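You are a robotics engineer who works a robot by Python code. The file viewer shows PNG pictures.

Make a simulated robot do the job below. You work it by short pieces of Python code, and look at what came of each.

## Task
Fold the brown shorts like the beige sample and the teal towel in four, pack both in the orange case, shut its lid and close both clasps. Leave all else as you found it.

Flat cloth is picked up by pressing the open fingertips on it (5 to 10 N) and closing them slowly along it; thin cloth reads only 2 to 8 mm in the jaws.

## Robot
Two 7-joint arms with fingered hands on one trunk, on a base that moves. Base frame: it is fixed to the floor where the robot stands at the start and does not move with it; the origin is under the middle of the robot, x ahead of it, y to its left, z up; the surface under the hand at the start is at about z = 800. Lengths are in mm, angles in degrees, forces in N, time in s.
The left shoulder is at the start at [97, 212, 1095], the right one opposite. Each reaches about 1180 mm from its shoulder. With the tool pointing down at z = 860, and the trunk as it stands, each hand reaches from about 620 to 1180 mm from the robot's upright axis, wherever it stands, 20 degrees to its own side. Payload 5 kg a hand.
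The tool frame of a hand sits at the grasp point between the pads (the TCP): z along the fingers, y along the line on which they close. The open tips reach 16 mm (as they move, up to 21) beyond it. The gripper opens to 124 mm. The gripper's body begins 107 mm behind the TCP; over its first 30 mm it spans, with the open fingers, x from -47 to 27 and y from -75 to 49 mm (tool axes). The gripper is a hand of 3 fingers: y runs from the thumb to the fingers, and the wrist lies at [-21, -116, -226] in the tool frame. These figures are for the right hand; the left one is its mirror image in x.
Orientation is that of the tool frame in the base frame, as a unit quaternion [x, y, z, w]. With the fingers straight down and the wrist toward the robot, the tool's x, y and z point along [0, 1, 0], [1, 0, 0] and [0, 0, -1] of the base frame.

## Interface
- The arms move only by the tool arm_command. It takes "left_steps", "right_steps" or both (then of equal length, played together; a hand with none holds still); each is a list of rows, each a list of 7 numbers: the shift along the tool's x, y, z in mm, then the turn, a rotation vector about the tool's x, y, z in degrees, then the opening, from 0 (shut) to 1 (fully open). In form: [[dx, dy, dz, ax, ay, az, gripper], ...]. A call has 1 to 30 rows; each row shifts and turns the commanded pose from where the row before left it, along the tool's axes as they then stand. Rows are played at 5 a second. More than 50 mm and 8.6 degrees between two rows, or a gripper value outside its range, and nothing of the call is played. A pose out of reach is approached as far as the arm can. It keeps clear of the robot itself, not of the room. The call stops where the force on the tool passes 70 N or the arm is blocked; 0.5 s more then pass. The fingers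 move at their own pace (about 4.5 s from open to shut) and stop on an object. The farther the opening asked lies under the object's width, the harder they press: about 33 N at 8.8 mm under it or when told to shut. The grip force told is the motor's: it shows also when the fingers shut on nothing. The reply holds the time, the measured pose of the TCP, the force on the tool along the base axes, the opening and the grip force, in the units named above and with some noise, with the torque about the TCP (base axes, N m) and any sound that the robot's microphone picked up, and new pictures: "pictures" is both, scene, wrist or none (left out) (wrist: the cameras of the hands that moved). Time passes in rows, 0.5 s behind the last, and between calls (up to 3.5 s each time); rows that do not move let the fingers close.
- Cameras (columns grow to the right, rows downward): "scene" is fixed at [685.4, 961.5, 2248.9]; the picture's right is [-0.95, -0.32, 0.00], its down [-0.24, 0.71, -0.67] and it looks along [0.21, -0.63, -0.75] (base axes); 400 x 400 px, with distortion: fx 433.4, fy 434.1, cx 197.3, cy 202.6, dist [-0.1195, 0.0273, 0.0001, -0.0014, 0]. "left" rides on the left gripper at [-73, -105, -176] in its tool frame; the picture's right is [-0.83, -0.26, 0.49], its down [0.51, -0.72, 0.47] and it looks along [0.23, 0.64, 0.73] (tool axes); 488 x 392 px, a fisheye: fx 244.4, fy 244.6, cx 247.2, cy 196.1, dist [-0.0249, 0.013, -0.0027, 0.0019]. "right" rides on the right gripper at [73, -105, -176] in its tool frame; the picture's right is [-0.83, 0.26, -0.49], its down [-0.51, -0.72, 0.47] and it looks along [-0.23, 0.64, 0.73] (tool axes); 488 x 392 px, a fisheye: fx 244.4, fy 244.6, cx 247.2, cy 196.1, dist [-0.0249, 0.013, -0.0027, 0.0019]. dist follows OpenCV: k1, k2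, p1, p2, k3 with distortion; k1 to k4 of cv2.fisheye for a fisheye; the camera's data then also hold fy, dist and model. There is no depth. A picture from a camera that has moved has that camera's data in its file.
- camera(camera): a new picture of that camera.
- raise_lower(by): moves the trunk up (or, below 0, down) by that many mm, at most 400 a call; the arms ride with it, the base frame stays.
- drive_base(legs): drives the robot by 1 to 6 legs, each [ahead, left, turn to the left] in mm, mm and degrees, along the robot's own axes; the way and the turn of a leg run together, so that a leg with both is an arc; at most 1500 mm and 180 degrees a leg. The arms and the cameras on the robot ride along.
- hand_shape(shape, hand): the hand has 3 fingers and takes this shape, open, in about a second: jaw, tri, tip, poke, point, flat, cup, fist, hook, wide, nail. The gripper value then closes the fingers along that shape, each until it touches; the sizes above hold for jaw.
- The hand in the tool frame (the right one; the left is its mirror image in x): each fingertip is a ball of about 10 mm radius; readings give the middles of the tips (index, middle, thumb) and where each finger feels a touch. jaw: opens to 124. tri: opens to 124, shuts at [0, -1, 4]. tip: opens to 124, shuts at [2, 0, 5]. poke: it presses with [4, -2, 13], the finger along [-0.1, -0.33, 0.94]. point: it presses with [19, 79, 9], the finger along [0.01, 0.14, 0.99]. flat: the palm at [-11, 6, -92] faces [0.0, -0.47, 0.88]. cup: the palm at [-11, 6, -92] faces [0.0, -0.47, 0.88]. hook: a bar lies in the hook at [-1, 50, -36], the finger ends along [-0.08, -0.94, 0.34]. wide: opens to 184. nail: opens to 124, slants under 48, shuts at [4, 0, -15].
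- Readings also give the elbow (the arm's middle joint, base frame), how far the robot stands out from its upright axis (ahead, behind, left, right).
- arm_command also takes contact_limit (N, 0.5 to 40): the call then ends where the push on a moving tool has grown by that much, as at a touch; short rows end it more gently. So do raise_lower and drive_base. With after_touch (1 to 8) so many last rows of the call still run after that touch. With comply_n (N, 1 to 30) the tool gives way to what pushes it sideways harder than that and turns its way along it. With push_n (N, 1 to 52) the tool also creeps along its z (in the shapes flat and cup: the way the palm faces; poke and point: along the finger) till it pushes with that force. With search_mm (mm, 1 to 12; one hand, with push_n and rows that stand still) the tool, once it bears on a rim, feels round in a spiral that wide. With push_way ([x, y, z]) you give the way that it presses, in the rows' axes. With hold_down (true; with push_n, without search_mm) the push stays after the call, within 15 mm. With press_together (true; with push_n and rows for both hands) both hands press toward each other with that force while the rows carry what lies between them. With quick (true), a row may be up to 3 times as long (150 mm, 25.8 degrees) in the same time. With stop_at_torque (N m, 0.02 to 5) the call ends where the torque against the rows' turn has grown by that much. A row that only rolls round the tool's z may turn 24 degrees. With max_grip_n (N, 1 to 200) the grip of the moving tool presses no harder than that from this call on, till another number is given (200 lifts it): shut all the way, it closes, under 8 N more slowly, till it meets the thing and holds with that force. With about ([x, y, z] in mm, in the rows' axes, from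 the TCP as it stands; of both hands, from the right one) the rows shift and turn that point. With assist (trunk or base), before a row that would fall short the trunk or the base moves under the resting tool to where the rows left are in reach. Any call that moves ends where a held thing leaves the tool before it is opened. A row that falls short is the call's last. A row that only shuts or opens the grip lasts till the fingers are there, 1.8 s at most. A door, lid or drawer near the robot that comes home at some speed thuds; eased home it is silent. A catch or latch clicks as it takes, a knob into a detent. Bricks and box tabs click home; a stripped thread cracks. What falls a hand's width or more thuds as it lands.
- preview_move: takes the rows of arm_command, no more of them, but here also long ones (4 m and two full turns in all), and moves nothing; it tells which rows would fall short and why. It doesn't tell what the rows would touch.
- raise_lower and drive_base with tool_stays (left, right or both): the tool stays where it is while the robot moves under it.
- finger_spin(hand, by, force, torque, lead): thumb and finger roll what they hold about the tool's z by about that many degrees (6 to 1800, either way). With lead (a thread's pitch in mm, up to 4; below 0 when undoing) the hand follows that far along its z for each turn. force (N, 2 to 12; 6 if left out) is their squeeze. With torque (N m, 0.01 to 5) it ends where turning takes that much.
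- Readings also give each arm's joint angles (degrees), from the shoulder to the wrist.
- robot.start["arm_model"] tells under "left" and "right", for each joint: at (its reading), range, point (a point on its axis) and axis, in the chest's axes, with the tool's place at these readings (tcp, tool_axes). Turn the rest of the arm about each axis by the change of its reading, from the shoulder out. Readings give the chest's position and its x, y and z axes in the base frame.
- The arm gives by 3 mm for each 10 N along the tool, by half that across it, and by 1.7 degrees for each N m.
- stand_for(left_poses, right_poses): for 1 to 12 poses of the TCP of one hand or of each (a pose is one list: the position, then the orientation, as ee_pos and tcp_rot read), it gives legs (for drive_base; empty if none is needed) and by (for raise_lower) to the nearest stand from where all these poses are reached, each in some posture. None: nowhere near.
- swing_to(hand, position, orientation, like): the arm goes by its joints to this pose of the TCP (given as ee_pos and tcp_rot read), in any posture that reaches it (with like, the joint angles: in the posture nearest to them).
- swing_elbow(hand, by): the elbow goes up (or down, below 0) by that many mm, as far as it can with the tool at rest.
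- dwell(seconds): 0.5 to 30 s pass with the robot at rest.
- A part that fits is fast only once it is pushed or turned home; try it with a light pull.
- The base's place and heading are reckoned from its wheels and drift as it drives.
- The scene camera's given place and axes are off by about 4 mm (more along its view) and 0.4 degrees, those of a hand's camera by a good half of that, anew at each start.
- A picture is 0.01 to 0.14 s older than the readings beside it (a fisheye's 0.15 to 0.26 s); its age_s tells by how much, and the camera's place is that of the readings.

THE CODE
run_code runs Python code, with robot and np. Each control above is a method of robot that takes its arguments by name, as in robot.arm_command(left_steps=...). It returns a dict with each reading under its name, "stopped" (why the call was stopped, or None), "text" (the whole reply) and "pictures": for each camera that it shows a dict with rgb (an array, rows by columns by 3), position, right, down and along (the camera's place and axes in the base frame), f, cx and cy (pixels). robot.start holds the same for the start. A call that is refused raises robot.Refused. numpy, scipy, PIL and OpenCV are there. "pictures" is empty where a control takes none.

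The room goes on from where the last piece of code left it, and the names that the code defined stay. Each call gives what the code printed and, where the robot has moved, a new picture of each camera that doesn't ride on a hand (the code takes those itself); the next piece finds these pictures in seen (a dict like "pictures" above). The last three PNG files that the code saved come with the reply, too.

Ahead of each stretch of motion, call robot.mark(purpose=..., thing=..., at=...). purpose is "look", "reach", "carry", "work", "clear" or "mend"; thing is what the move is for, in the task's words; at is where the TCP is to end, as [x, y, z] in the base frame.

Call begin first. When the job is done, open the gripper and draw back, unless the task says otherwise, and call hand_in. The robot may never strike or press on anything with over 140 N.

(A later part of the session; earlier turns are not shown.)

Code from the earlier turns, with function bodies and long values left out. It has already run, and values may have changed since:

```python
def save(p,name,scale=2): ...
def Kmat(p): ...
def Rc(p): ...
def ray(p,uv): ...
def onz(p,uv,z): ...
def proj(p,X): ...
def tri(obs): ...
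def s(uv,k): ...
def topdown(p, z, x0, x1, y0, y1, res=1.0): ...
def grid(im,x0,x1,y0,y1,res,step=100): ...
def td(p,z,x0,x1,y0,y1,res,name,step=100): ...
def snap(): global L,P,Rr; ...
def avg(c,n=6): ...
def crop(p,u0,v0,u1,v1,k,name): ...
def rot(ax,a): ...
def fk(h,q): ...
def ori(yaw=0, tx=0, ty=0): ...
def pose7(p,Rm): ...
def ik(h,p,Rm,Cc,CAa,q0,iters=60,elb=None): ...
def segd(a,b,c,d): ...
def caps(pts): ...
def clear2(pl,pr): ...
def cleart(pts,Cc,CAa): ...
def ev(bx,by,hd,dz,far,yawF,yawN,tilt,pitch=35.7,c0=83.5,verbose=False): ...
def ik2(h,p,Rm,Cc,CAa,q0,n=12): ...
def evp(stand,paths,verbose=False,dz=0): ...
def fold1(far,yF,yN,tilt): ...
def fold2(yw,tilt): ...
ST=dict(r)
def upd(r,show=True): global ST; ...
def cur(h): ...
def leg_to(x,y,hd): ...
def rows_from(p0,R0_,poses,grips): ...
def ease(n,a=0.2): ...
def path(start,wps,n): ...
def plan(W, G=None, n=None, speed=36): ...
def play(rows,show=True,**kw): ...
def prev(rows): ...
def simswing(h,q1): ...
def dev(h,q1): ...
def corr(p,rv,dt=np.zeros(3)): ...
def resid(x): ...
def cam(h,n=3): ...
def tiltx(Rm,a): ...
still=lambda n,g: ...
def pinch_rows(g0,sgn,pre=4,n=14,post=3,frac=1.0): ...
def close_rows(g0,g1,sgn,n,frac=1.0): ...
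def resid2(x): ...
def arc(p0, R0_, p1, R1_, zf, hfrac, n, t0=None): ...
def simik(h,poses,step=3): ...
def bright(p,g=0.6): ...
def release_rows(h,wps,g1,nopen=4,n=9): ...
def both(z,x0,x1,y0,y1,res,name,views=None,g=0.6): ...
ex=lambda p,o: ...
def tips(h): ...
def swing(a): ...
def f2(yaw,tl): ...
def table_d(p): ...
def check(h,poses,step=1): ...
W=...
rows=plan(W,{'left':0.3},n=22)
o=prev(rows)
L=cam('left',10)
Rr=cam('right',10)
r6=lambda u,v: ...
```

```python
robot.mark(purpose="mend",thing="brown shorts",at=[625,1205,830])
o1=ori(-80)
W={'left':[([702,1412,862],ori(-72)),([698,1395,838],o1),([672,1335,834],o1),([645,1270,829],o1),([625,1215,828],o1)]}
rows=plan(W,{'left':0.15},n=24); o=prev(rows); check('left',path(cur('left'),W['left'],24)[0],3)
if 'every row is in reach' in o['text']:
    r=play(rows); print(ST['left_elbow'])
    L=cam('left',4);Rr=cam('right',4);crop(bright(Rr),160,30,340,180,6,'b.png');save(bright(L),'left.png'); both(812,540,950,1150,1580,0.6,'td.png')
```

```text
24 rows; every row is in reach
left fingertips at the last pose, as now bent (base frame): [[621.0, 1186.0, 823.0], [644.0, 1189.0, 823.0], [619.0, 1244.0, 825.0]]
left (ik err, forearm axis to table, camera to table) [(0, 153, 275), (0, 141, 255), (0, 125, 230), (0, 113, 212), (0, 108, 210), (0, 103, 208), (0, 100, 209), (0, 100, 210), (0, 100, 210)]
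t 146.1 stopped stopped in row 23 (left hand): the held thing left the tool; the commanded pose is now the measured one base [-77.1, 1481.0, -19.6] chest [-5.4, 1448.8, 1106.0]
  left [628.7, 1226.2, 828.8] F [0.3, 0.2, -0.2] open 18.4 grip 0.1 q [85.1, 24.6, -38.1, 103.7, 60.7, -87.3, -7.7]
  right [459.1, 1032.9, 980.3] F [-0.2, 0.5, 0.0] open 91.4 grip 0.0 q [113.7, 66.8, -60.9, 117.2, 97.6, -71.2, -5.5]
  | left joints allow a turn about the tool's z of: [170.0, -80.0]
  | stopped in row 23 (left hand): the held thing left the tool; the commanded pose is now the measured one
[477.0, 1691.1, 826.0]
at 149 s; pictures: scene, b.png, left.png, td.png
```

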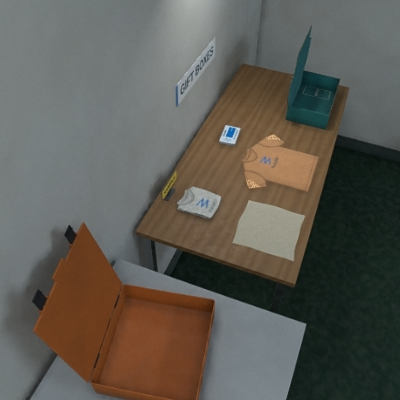

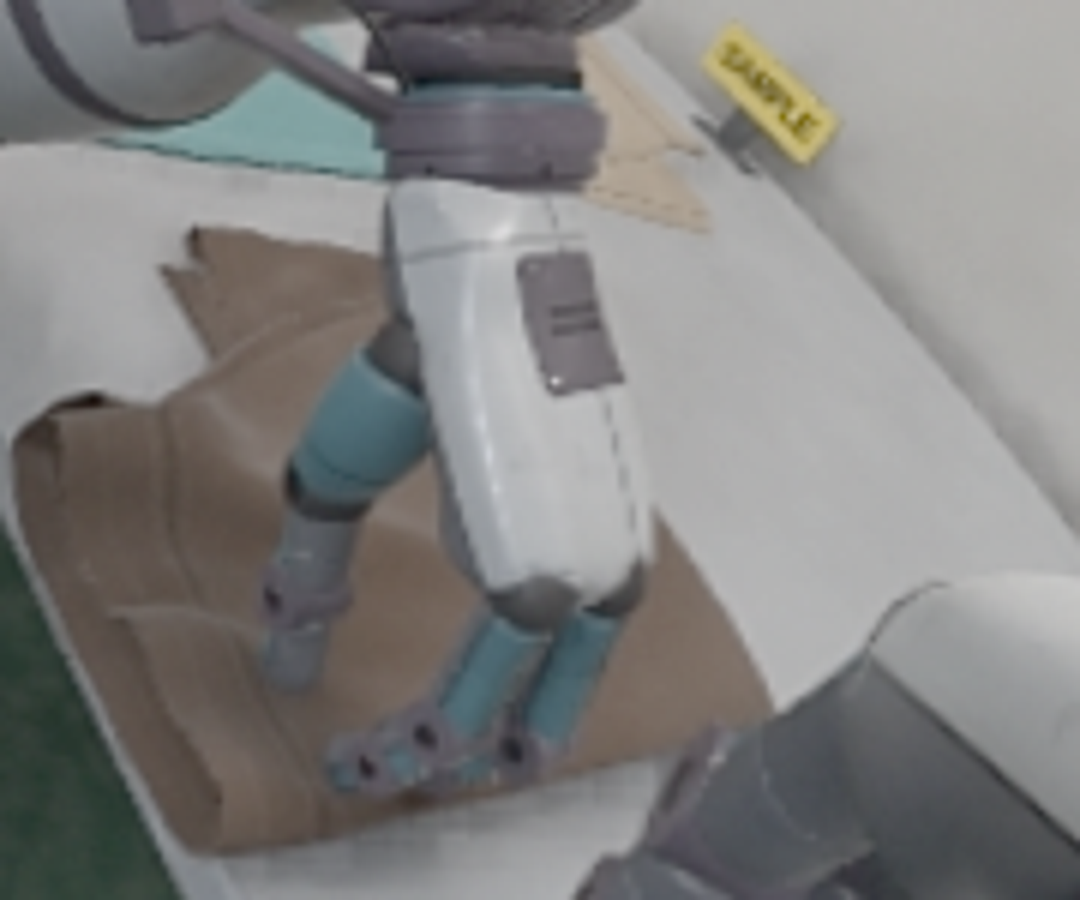

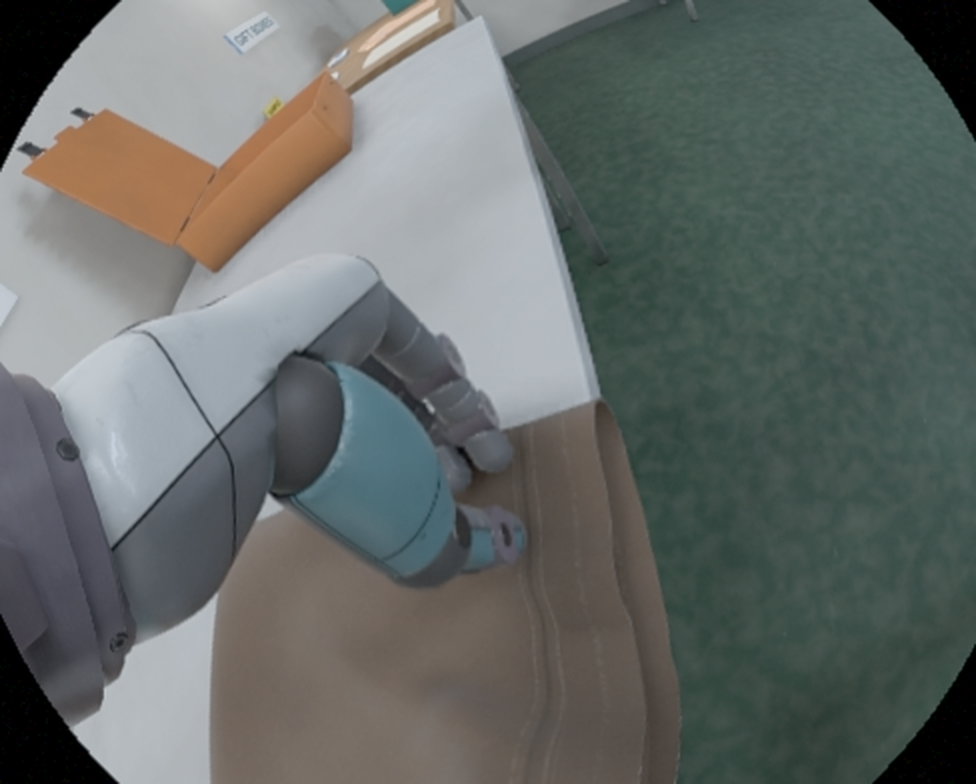

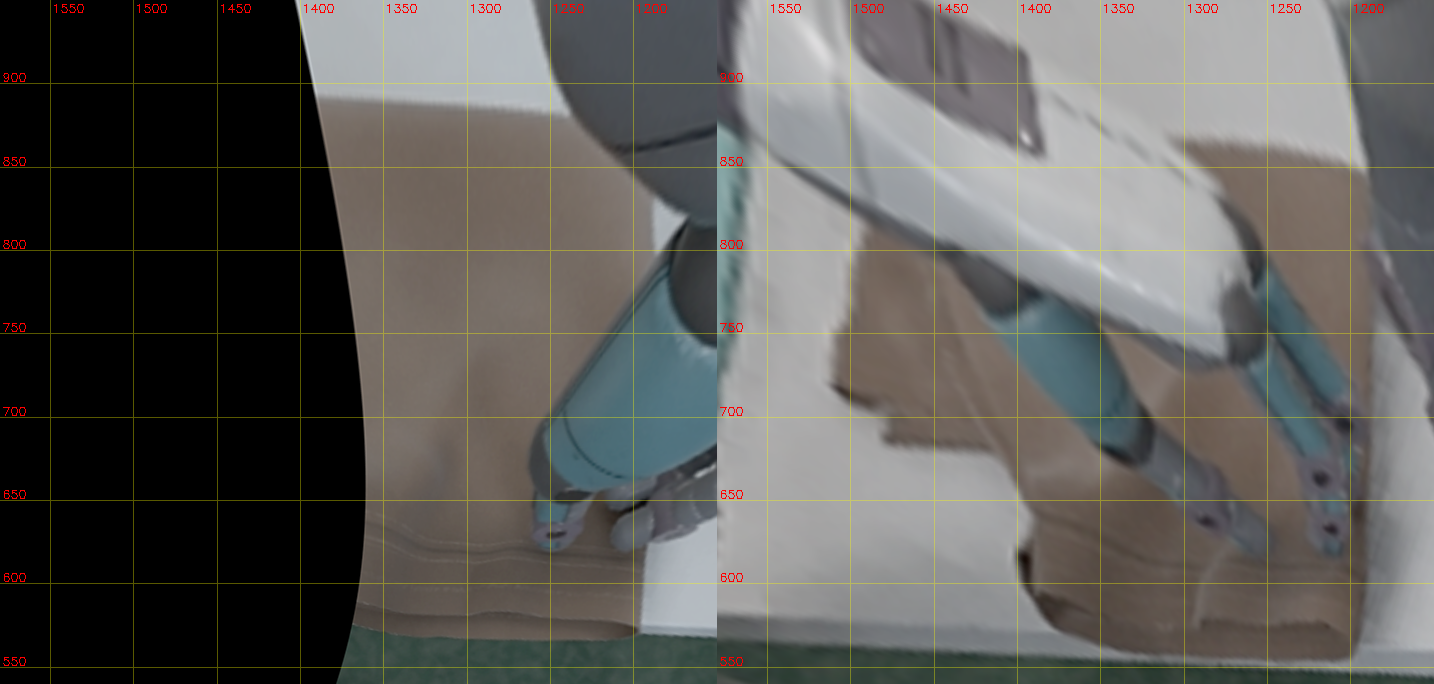

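```python
robot.mark(purpose="mend",thing="brown shorts",at=[636,1292,820])
pl,ol=cur('left')
r=play(plan({'left':[(pl+[0,3,35],ol)]},{'left':0.3},n=4),show=False)
r=upd(robot.swing_elbow(hand='left',by=200)); print(ST['left_elbow'])
oL=tiltx(ori(-5),-1.5)
W={'left':[([632,1270,868],ori(-40)),([636,1292,845],oL)]}
rows=plan(W,{'left':0.45},n=14); o=prev(rows); check('left',path(cur('left'),W['left'],14)[0],3)
simik('left',[(np.array(p,float),oL) for p in ([636,1292,845],[660,1292,818],[780,1292,950],[875,1292,990],[711,1292,830])],1)
if 'every row is in reach' in o['text']:
    r=play(rows); print(ST['left_elbow'],tips('left'))
    L=cam('left',4);Rr=cam('right',4);crop(bright(Rr),160,30,340,180,6,'b.png');save(bright(L),'left.png'); both(808,540,950,1150,1580,0.6,'td.png')
```

```text
t 152.6 stopped None base [-77.1, 1481.1, -19.6] chest [-5.1, 1449.4, 1106.6]
  left [628.9, 1230.3, 863.9] F [0.3, -0.4, 0.4] open 33.8 grip 0.1 q [117.0, 40.3, -79.3, 104.3, 82.6, -59.6, 3.4]
  right [459.3, 1033.3, 980.2] F [0.4, 0.5, -0.2] open 91.4 grip 0.0 q [113.6, 66.8, -60.9, 117.2, 97.6, -71.1, -5.5]
[538.9, 1779.0, 1042.8]
14 rows; every row is in reach
left fingertips at the last pose, as now bent (base frame): [[663.0, 1280.0, 840.0], [665.0, 1304.0, 840.0], [607.0, 1294.0, 840.0]]
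left (ik err, forearm axis to table, camera to table) [(0, 259, 251), (0, 264, 256), (0, 263, 253), (0, 253, 235), (0, 248, 227)]
left 0 [ 636. 1292.  845.] [116.3  38.6 -82.5 117.4  45.5 -95.5  89.3] 0 elb [ 541.9 1764.9 1034.3] wr [ 516.6 1323.8 1067.5]
left 1 [ 660. 1292.  818.] [114.7  38.7 -83.7 114.1  43.4 -92.   87.8] 0 elb [ 539.9 1766.6 1023. ] wr [ 540.7 1323.8 1040.5]
left 2 [ 780. 1292.  950.] [124.3  36.3 -78.7  96.7  53.1 -89.2  71.8] 0 elb [ 550.6 1745.3 1091.6] wr [ 660.7 1323.8 1172.5]
left 3 [ 875. 1292.  990.] [127.2  31.7 -77.8  79.3  55.1 -84.   60.3] 0 elb [ 556.9 1707.6 1113.5] wr [ 755.3 1324.  1212.3]
left 4 [ 711. 1292.  830.] [116.4  38.5 -83.4 107.5  45.  -88.1  82.9] 0 elb [ 542.2 1763.9 1034.3] wr [ 591.4 1324.  1052.5]
t 155.8 stopped None base [-77.1, 1481.1, -19.6] chest [-5.1, 1449.1, 1105.8]
  left [635.7, 1290.7, 844.6] F [0.3, -0.2, -0.2] open 53.3 grip 0.2 q [117.0, 38.6, -83.2, 117.3, 46.1, -95.1, 89.9]
  right [459.2, 1033.1, 980.3] F [-0.2, 0.4, 0.0] open 91.4 grip 0.2 q [113.7, 66.8, -60.9, 117.2, 97.6, -71.2, -5.5]
  | left joints allow a turn about the tool's z of: [250.0, -80.0]
[541.8, 1763.8, 1038.0] [[ 671.9 1279.   840.4]
 [ 674.7 1303.7  840. ]
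 [ 598.1 1293.3  839.8]]
at 156 s; pictures: scene, b.png, left.png, td.png
```

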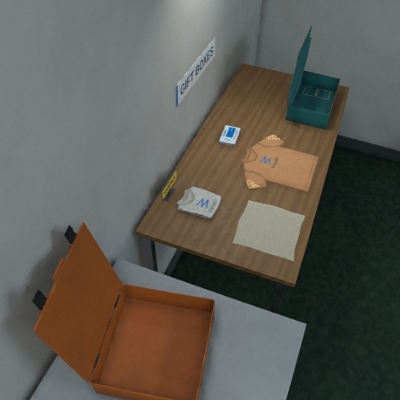

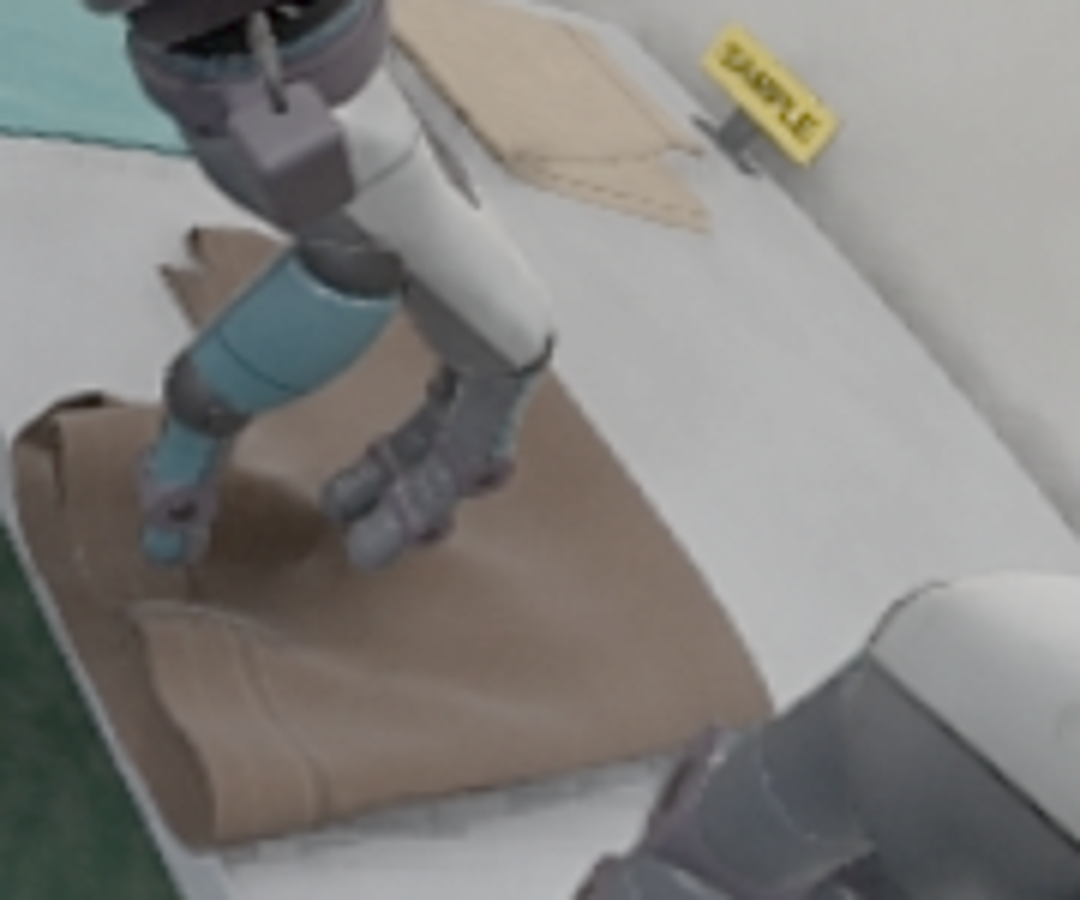

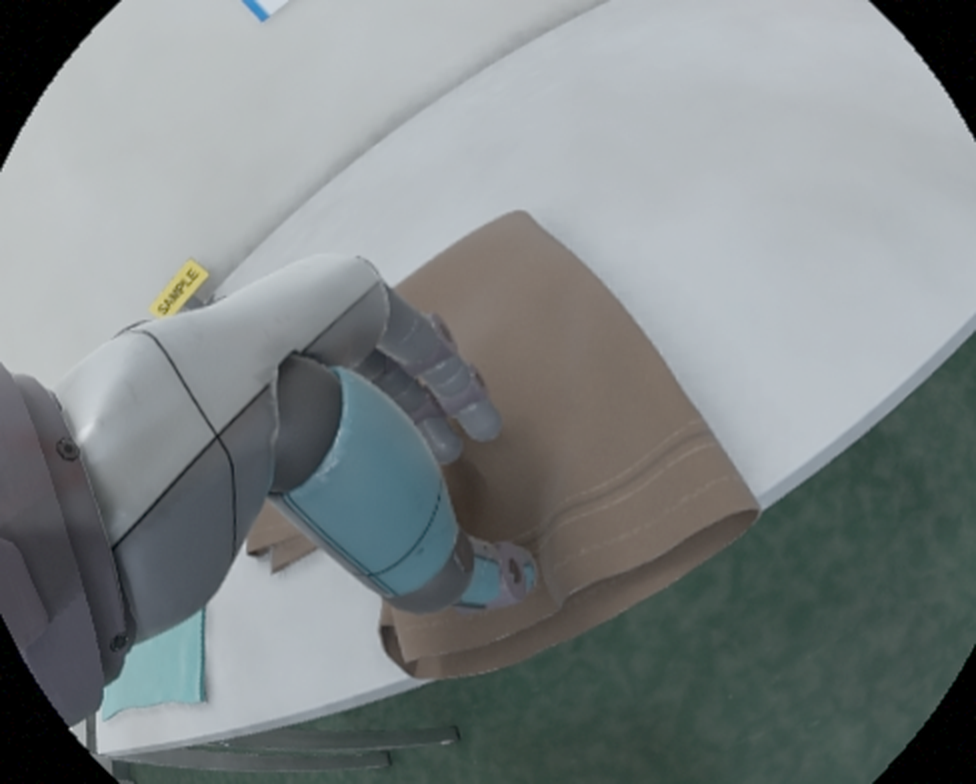

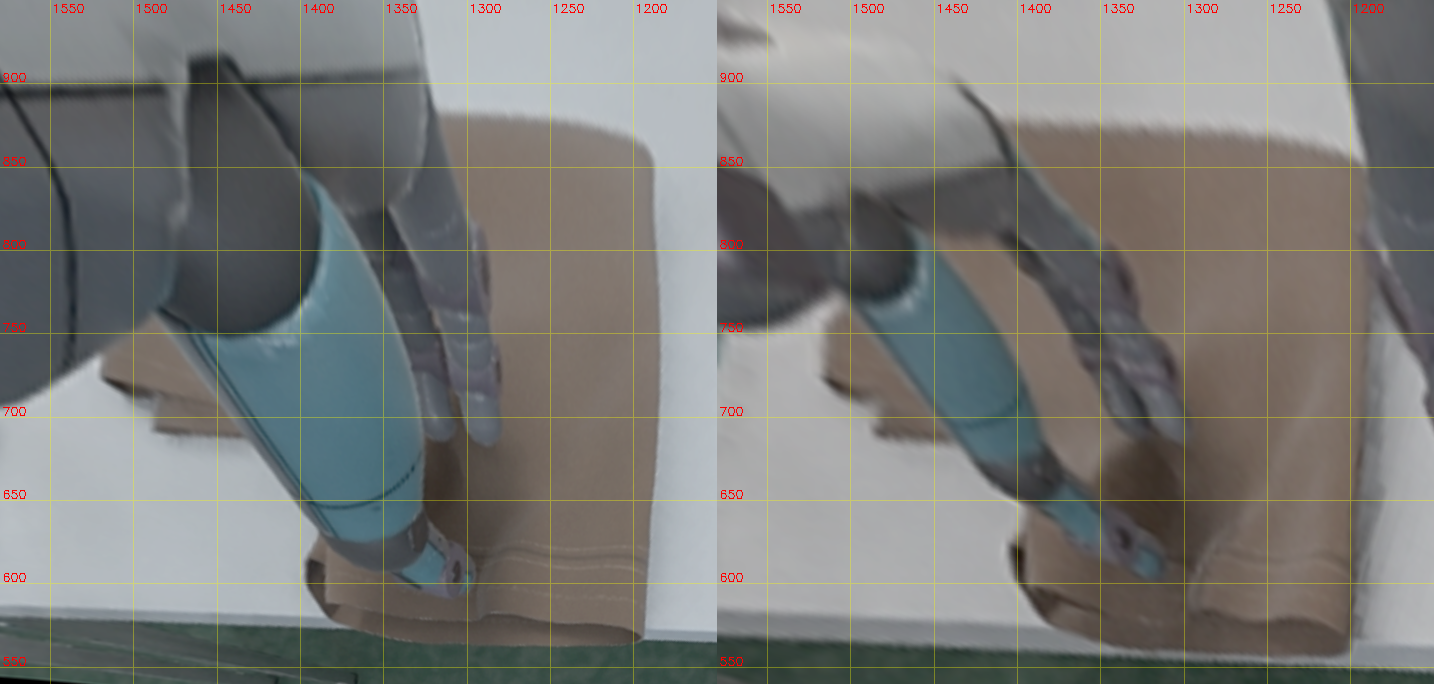

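```python
r=play(plan({'left':[([634,1292,823],oL)]},{'left':0.47},n=4),show=False)
r=play({'left_steps':still(7,0.47)+close_rows(0.47,0.16,1,10)},push_n=9); print(ST['left_fingertips'],ST['left_wrist_torque'])
Rr=cam('right',3);crop(bright(Rr),160,30,340,180,6,'a.png')
r=play({'left_steps':close_rows(0.16,0.0,1,5,0.4)+still(3,0)},push_n=8,max_grip_n=24); print(ST['left_fingertips'])
pl,ol=cur('left')
r=play(plan({'left':[(pl+[6,0,30],ol),([700,1292,885],ol)]},n=7))
L=cam('left',3);Rr=cam('right',3);crop(bright(Rr),160,30,340,180,6,'b.png');save(bright(L),'left.png')
```

```text
t 161.2 stopped None base [-77.2, 1481.1, -19.6] chest [-6.0, 1449.1, 1105.6]
  left [652.9, 1290.5, 815.3] F [-1.0, -0.1, 7.6] open 19.8 grip 11.9 q [115.1, 38.7, -84.6, 115.0, 43.0, -91.9, 88.7]
  right [458.4, 1033.2, 981.0] F [-0.1, 0.4, 0.1] open 91.4 grip 0.0 q [113.7, 66.8, -60.9, 117.2, 97.7, -71.2, -5.5]
  | left joints allow a turn about the tool's z of: [250.0, -90.0]
[[-8.0, 15.3, 2.3], [14.6, 16.6, 3.3], [-0.5, -11.0, 1.2]] [0.04, -0.06, 0.03]
t 163.3 stopped None base [-77.1, 1481.1, -19.6] chest [-6.2, 1449.3, 1105.6]
  left [656.7, 1290.5, 816.6] F [-1.5, 0.4, 8.2] open 11.2 grip 23.9 q [115.1, 38.7, -84.4, 114.5, 43.0, -91.6, 88.2]
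  right [458.2, 1033.4, 981.1] F [-0.2, 0.2, 0.2] open 91.4 grip 0.1 q [113.7, 66.8, -60.9, 117.2, 97.7, -71.2, -5.5]
  | left_mean force: [-1.58, 0.09, 8.54]
  | right_mean force: [-0.31, 0.3, 0.09]
  | left joints allow a turn about the tool's z of: [240.0, -90.0]
[[-9.0, 14.1, 3.6], [13.9, 13.4, 4.3], [-0.9, -11.2, 1.7]]
t 165.2 stopped None base [-77.1, 1481.0, -19.6] chest [-5.1, 1449.2, 1105.9]
  left [701.0, 1291.6, 880.5] F [0.0, -0.2, -1.0] open 8.3 grip 23.6 q [119.2, 38.5, -80.8, 109.2, 48.3, -91.7, 81.7]
  right [459.1, 1033.4, 980.4] F [-0.7, 0.7, 0.0] open 91.4 grip 0.1 q [113.7, 66.8, -60.9, 117.2, 97.7, -71.2, -5.5]
  | left joints allow a turn about the tool's z of: [230.0, -100.0]
at 166 s; pictures: scene, a.png, b.png, left.png
```

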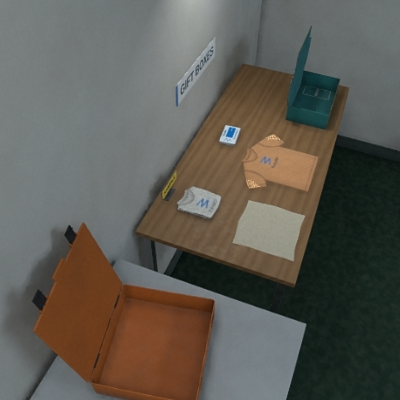

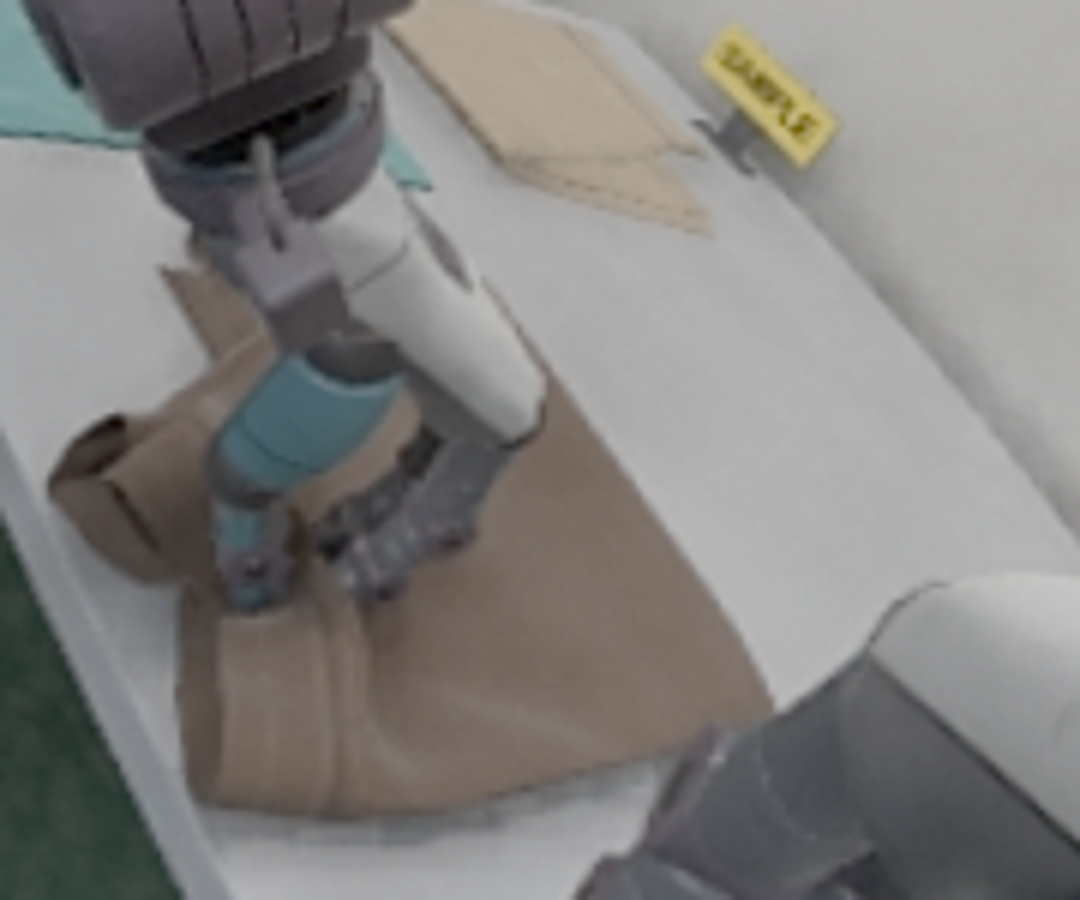

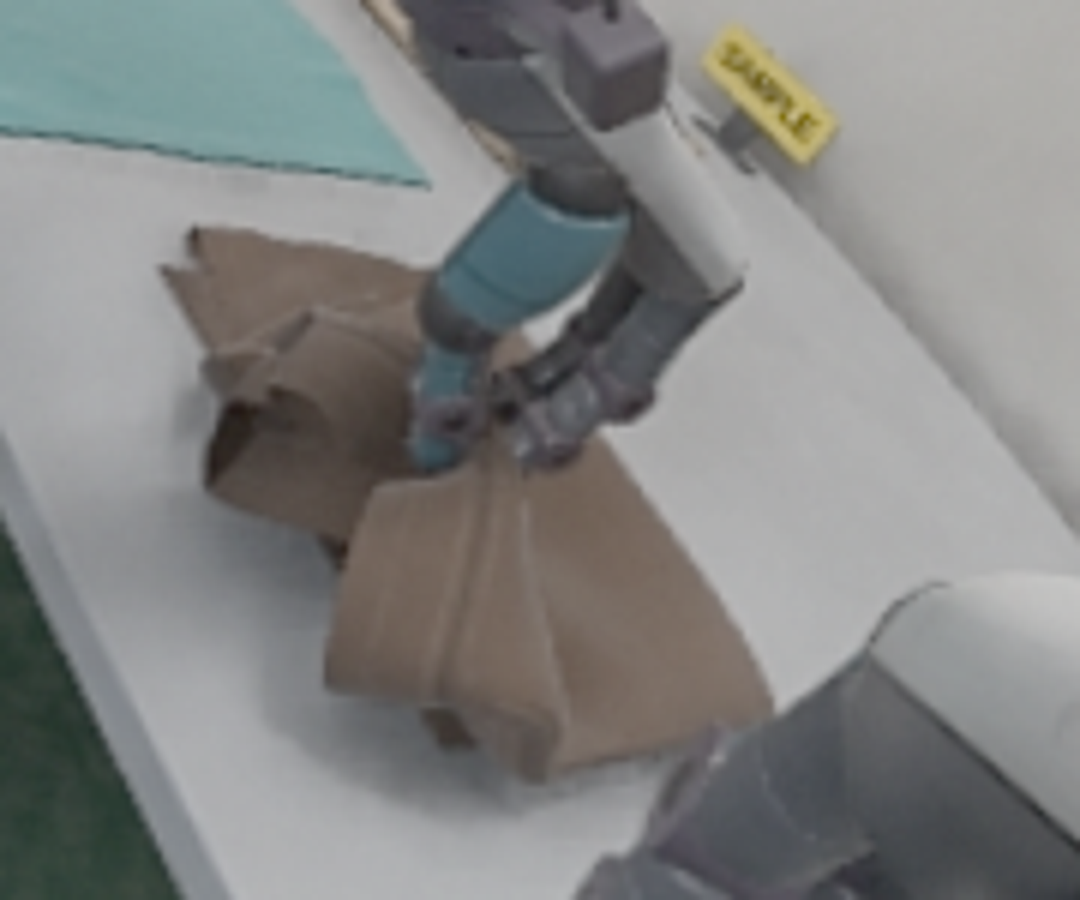

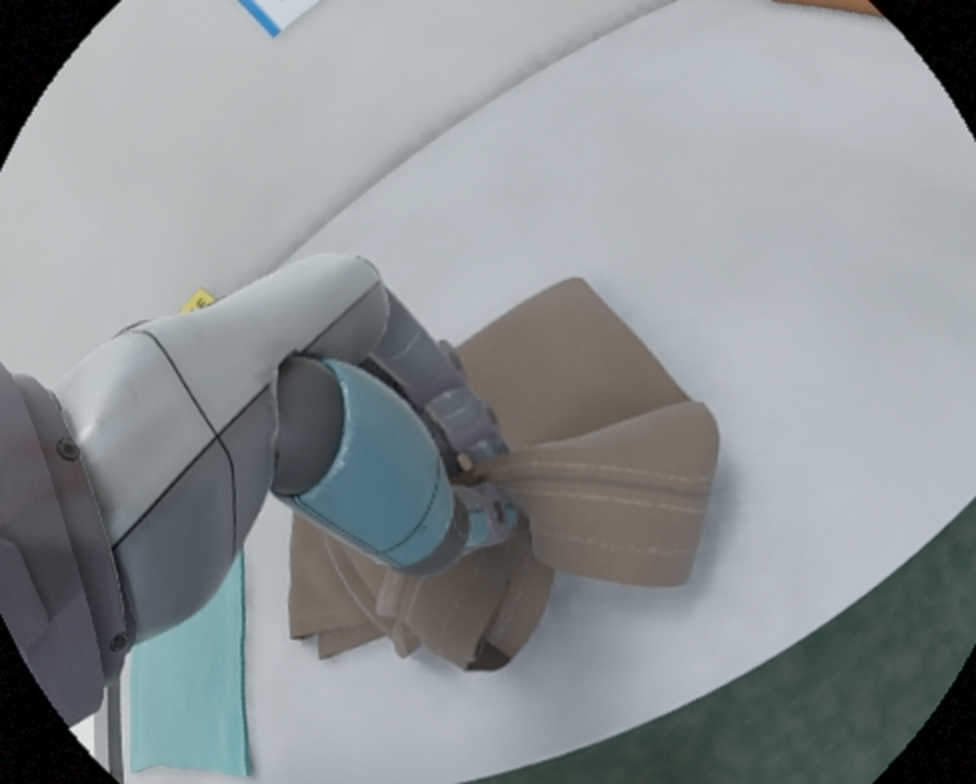

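```python
robot.mark(purpose="mend",thing="brown shorts",at=[712,1292,830])
pl,ol=cur('left')
r=play(plan({'left':[([770,1292,965],ol),([880,1292,992],ol)]},n=10))
L=cam('left',3);Rr=cam('right',3);crop(bright(Rr),160,20,360,180,5,'b.png');save(bright(L),'left.png')
```

```text
t 168.2 stopped None base [-77.1, 1481.0, -19.6] chest [-5.2, 1449.4, 1107.1]
  left [880.2, 1292.1, 991.1] F [0.5, -0.2, -1.0] open 7.9 grip 23.8 q [127.0, 31.3, -77.2, 78.2, 55.0, -83.7, 59.0]
  right [459.3, 1033.3, 980.3] F [-0.3, -0.2, -0.2] open 91.4 grip 0.0 q [113.6, 66.8, -61.0, 117.2, 97.6, -71.1, -5.5]
  | left joints allow a turn about the tool's z of: [110.0, -100.0]
at 169 s; pictures: scene, b.png, left.png
```

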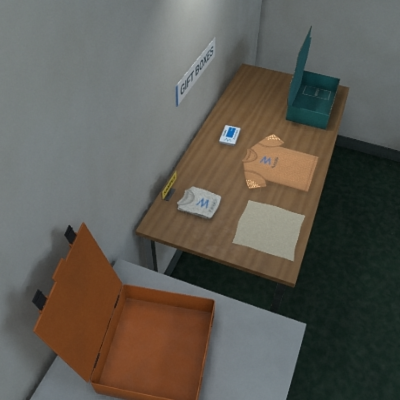

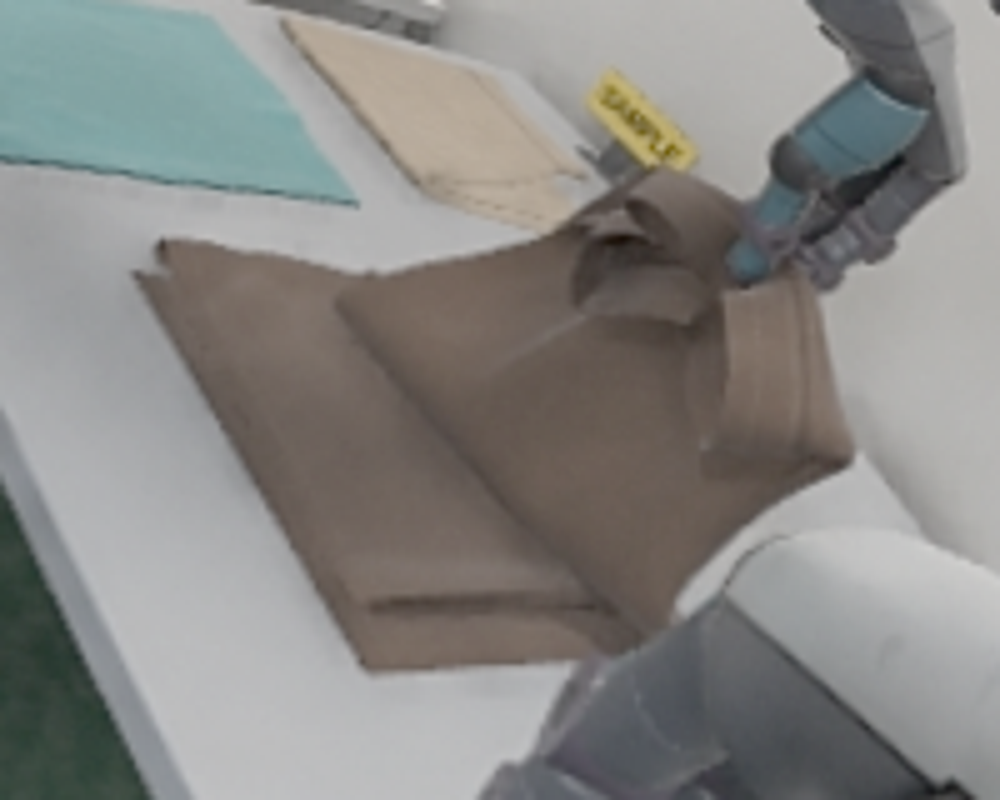

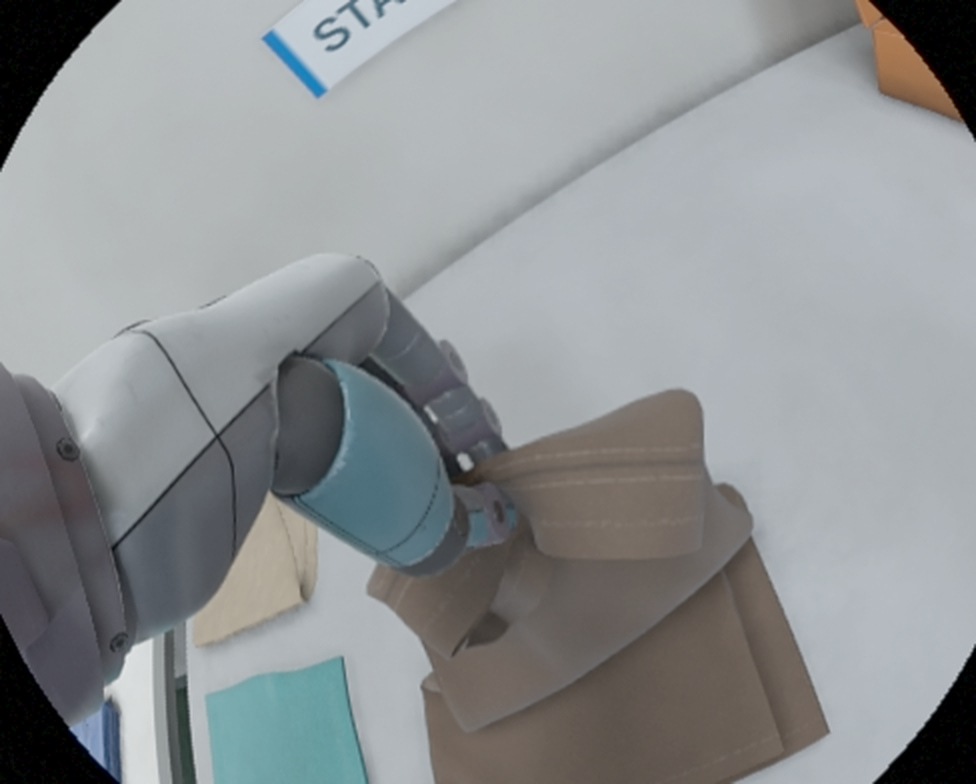

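```python
r=play(plan({'left':[([915,1292,1012],ol),([965,1292,1002],ol)]},n=7))
L=cam('left',3);Rr=cam('right',3);crop(bright(Rr),160,20,360,180,5,'b.png');save(bright(L),'left.png')
```

```text
t 170.6 stopped None base [-77.1, 1481.1, -19.6] chest [-5.0, 1449.2, 1105.7]
  left [965.1, 1291.7, 1001.6] F [-0.3, -0.6, -1.3] open 7.9 grip 23.9 q [128.6, 24.6, -76.9, 58.5, 56.2, -77.3, 47.9]
  right [459.4, 1033.3, 980.3] F [-0.1, -0.2, -0.1] open 91.4 grip 0.1 q [113.7, 66.8, -60.9, 117.2, 97.6, -71.2, -5.5]
  | left joints allow a turn about the tool's z of: [70.0, -60.0]
at 171 s; pictures: scene, b.png, left.png
```

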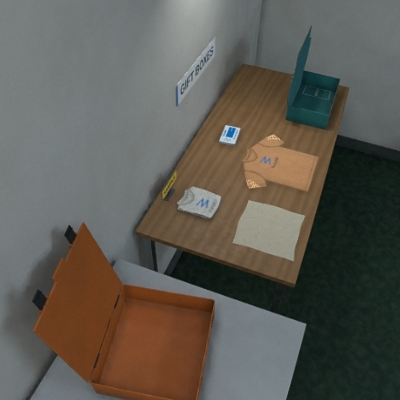

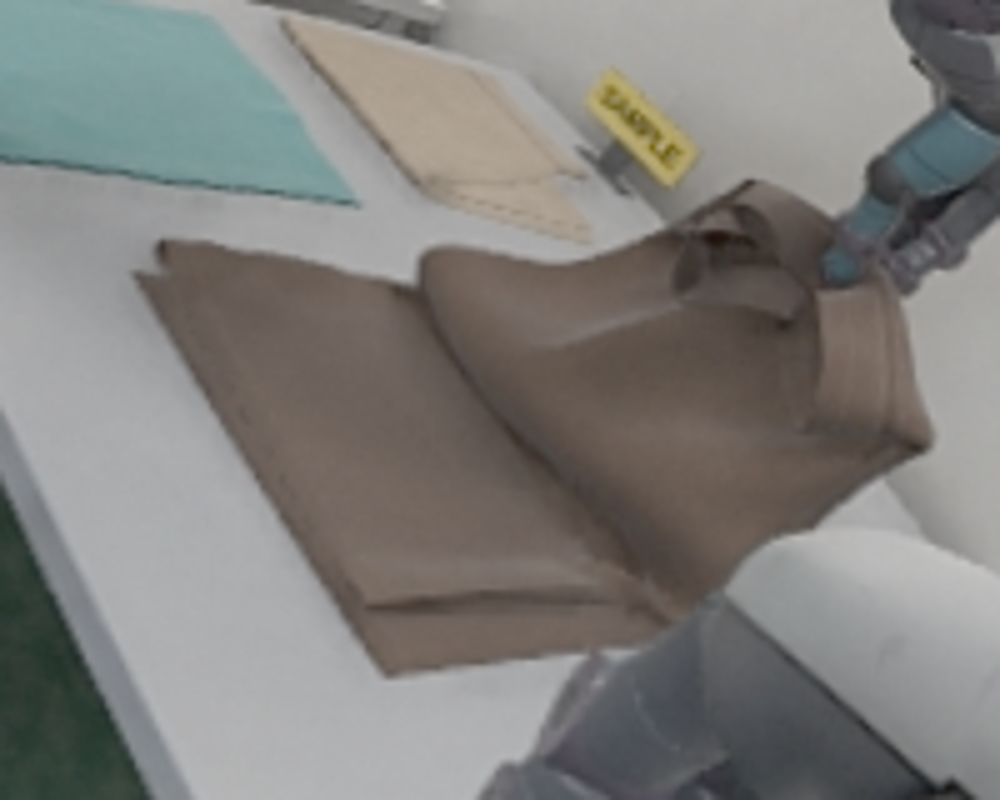

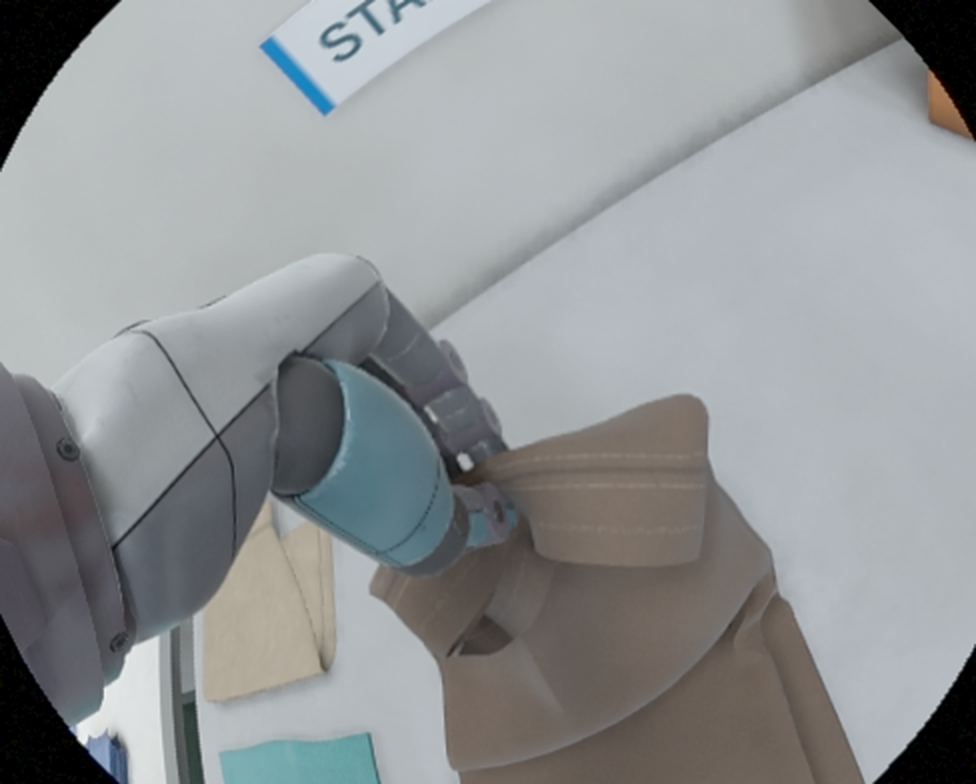

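```python
rows=plan({'left':[([1012,1286,992],ol)]},n=5); o=prev(rows)
if 'every row is in reach' in o['text']:
    r=play(rows)
    L=cam('left',3);Rr=cam('right',3);crop(bright(Rr),160,20,380,180,5,'b.png');save(bright(L),'left.png'); both(804,620,1100,1130,1580,0.7,'td.png')
```

```text
5 rows; every row is in reach
left fingertips at the last pose, as now bent (base frame): [[1025.0, 1277.0, 989.0], [1025.0, 1301.0, 989.0], [1001.0, 1286.0, 990.0]]
t 172.4 stopped None base [-77.1, 1481.0, -19.6] chest [-5.0, 1449.4, 1105.7]
  left [1011.8, 1287.0, 993.0] F [-0.2, -0.5, -1.6] open 7.9 grip 24.2 q [128.5, 18.7, -75.7, 44.4, 56.0, -72.0, 40.5]
  right [459.3, 1033.5, 980.4] F [0.1, 0.2, 0.1] open 91.4 grip 0.0 q [113.7, 66.8, -60.9, 117.2, 97.7, -71.2, -5.5]
  | left joints allow a turn about the tool's z of: [50.0, -40.0]
at 173 s; pictures: scene, b.png, left.png, td.png
```

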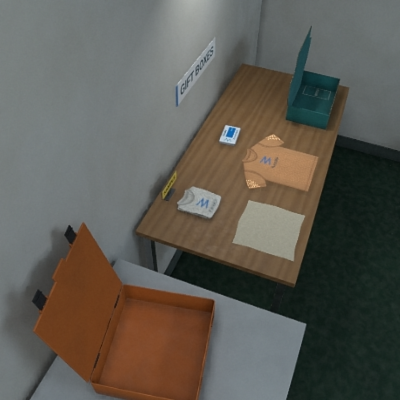

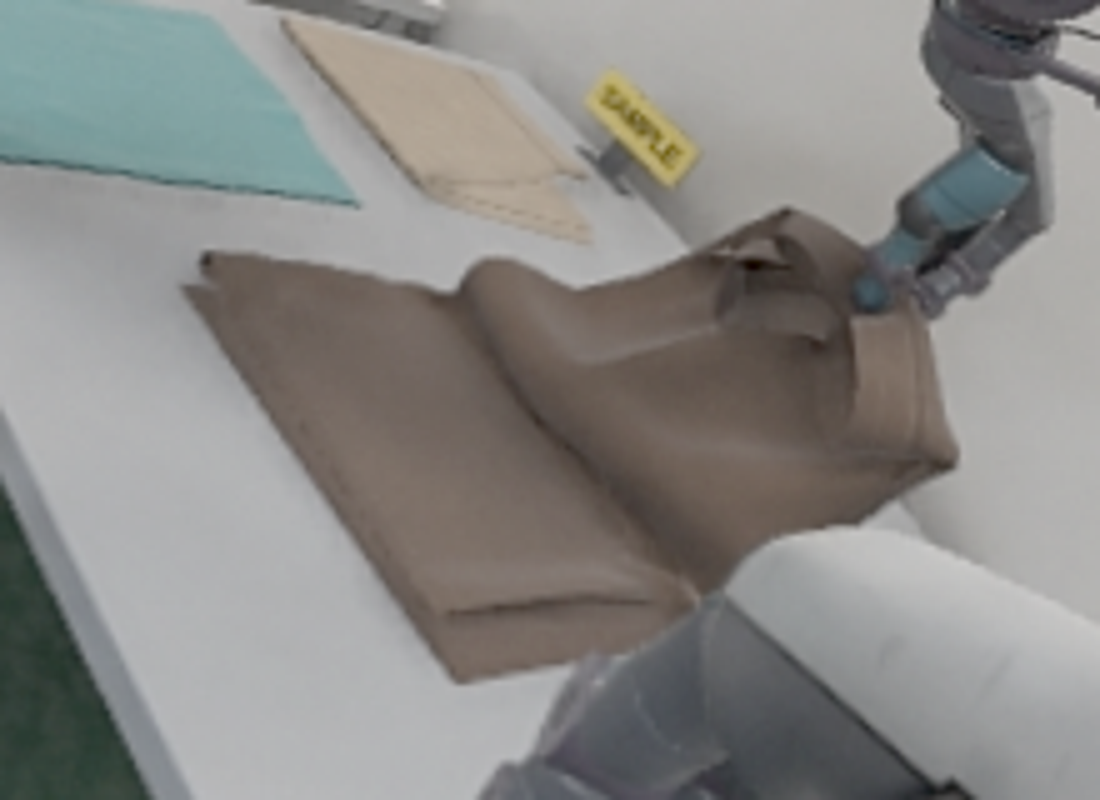

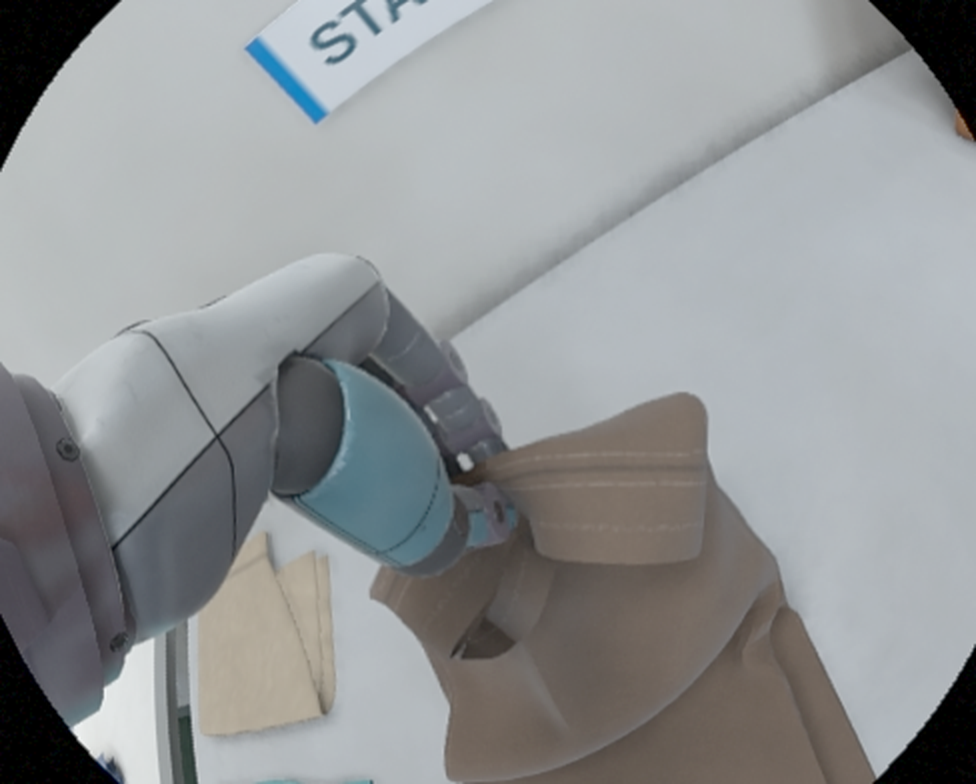

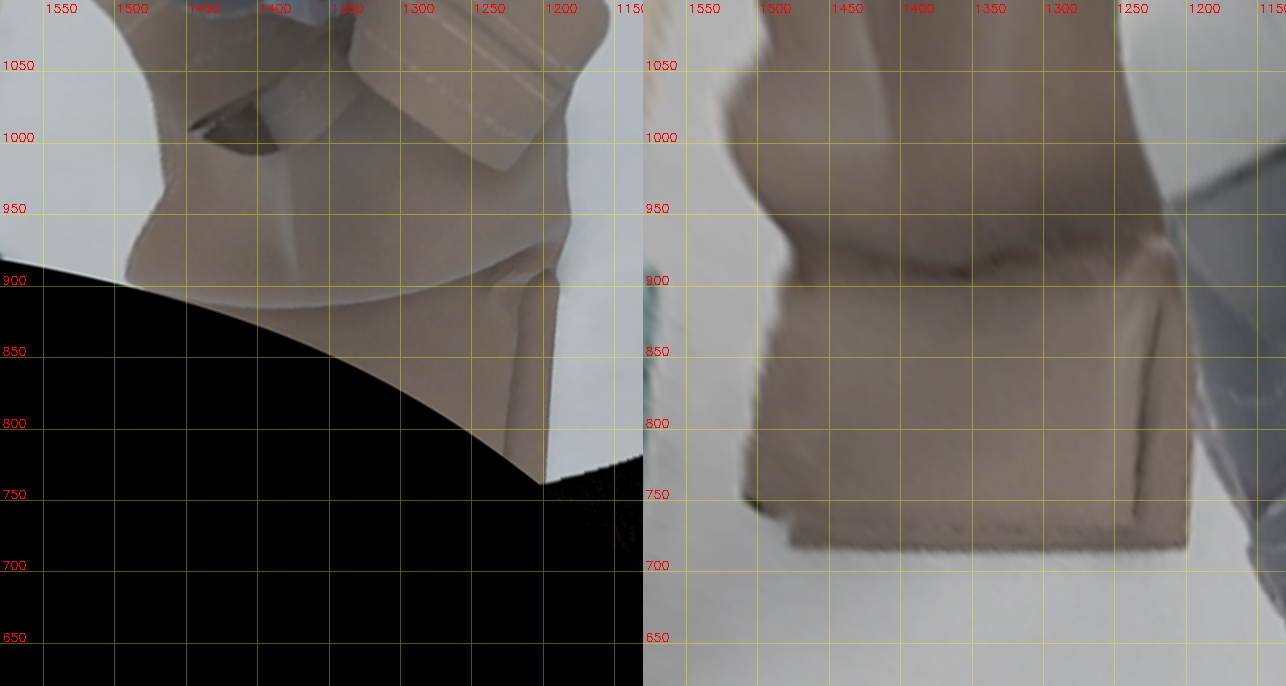

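```python
robot.mark(purpose="work",thing="brown shorts",at=[718,1285,845])
t=lambda a:tiltx(ori(-5,0,-a),-1.5)
W={'left':[([935,1286,1028],t(18)),([835,1285,1010],t(30)),([760,1285,945],t(28)),([724,1285,865],t(15))]}
rows=plan(W,n=18); o=prev(rows); check('left',path(cur('left'),W['left'],18)[0],3)
if 'every row is in reach' in o['text']:
    r=play(rows)
    L=cam('left',3);Rr=cam('right',3);crop(bright(Rr),160,20,380,180,5,'b.png');save(bright(L),'left.png'); both(808,580,1050,1130,1580,0.7,'td.png')
```

```text
18 rows; every row is in reach
left fingertips at the last pose, as now bent (base frame): [[738.0, 1275.0, 864.0], [738.0, 1299.0, 864.0], [714.0, 1284.0, 859.0]]
left (ik err, forearm axis to table, camera to table) [(0, 325, 371), (0, 318, 349), (0, 304, 306), (0, 285, 265), (0, 259, 226), (0, 239, 203), (0, 239, 203)]
t 176.5 stopped None base [-77.1, 1481.1, -19.6] chest [-5.1, 1449.3, 1105.4]
  left [724.8, 1283.6, 864.4] F [0.0, -0.5, 0.1] open 7.9 grip 24.1 q [117.8, 37.9, -86.0, 112.1, 30.1, -90.8, 87.4]
  right [459.1, 1033.4, 980.5] F [0.0, -0.1, 0.1] open 91.4 grip 0.2 q [113.8, 66.8, -60.8, 117.2, 97.7, -71.3, -5.4]
  | left joints allow a turn about the tool's z of: [250.0, -90.0]
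at 177 s; pictures: scene, b.png, left.png, td.png
```

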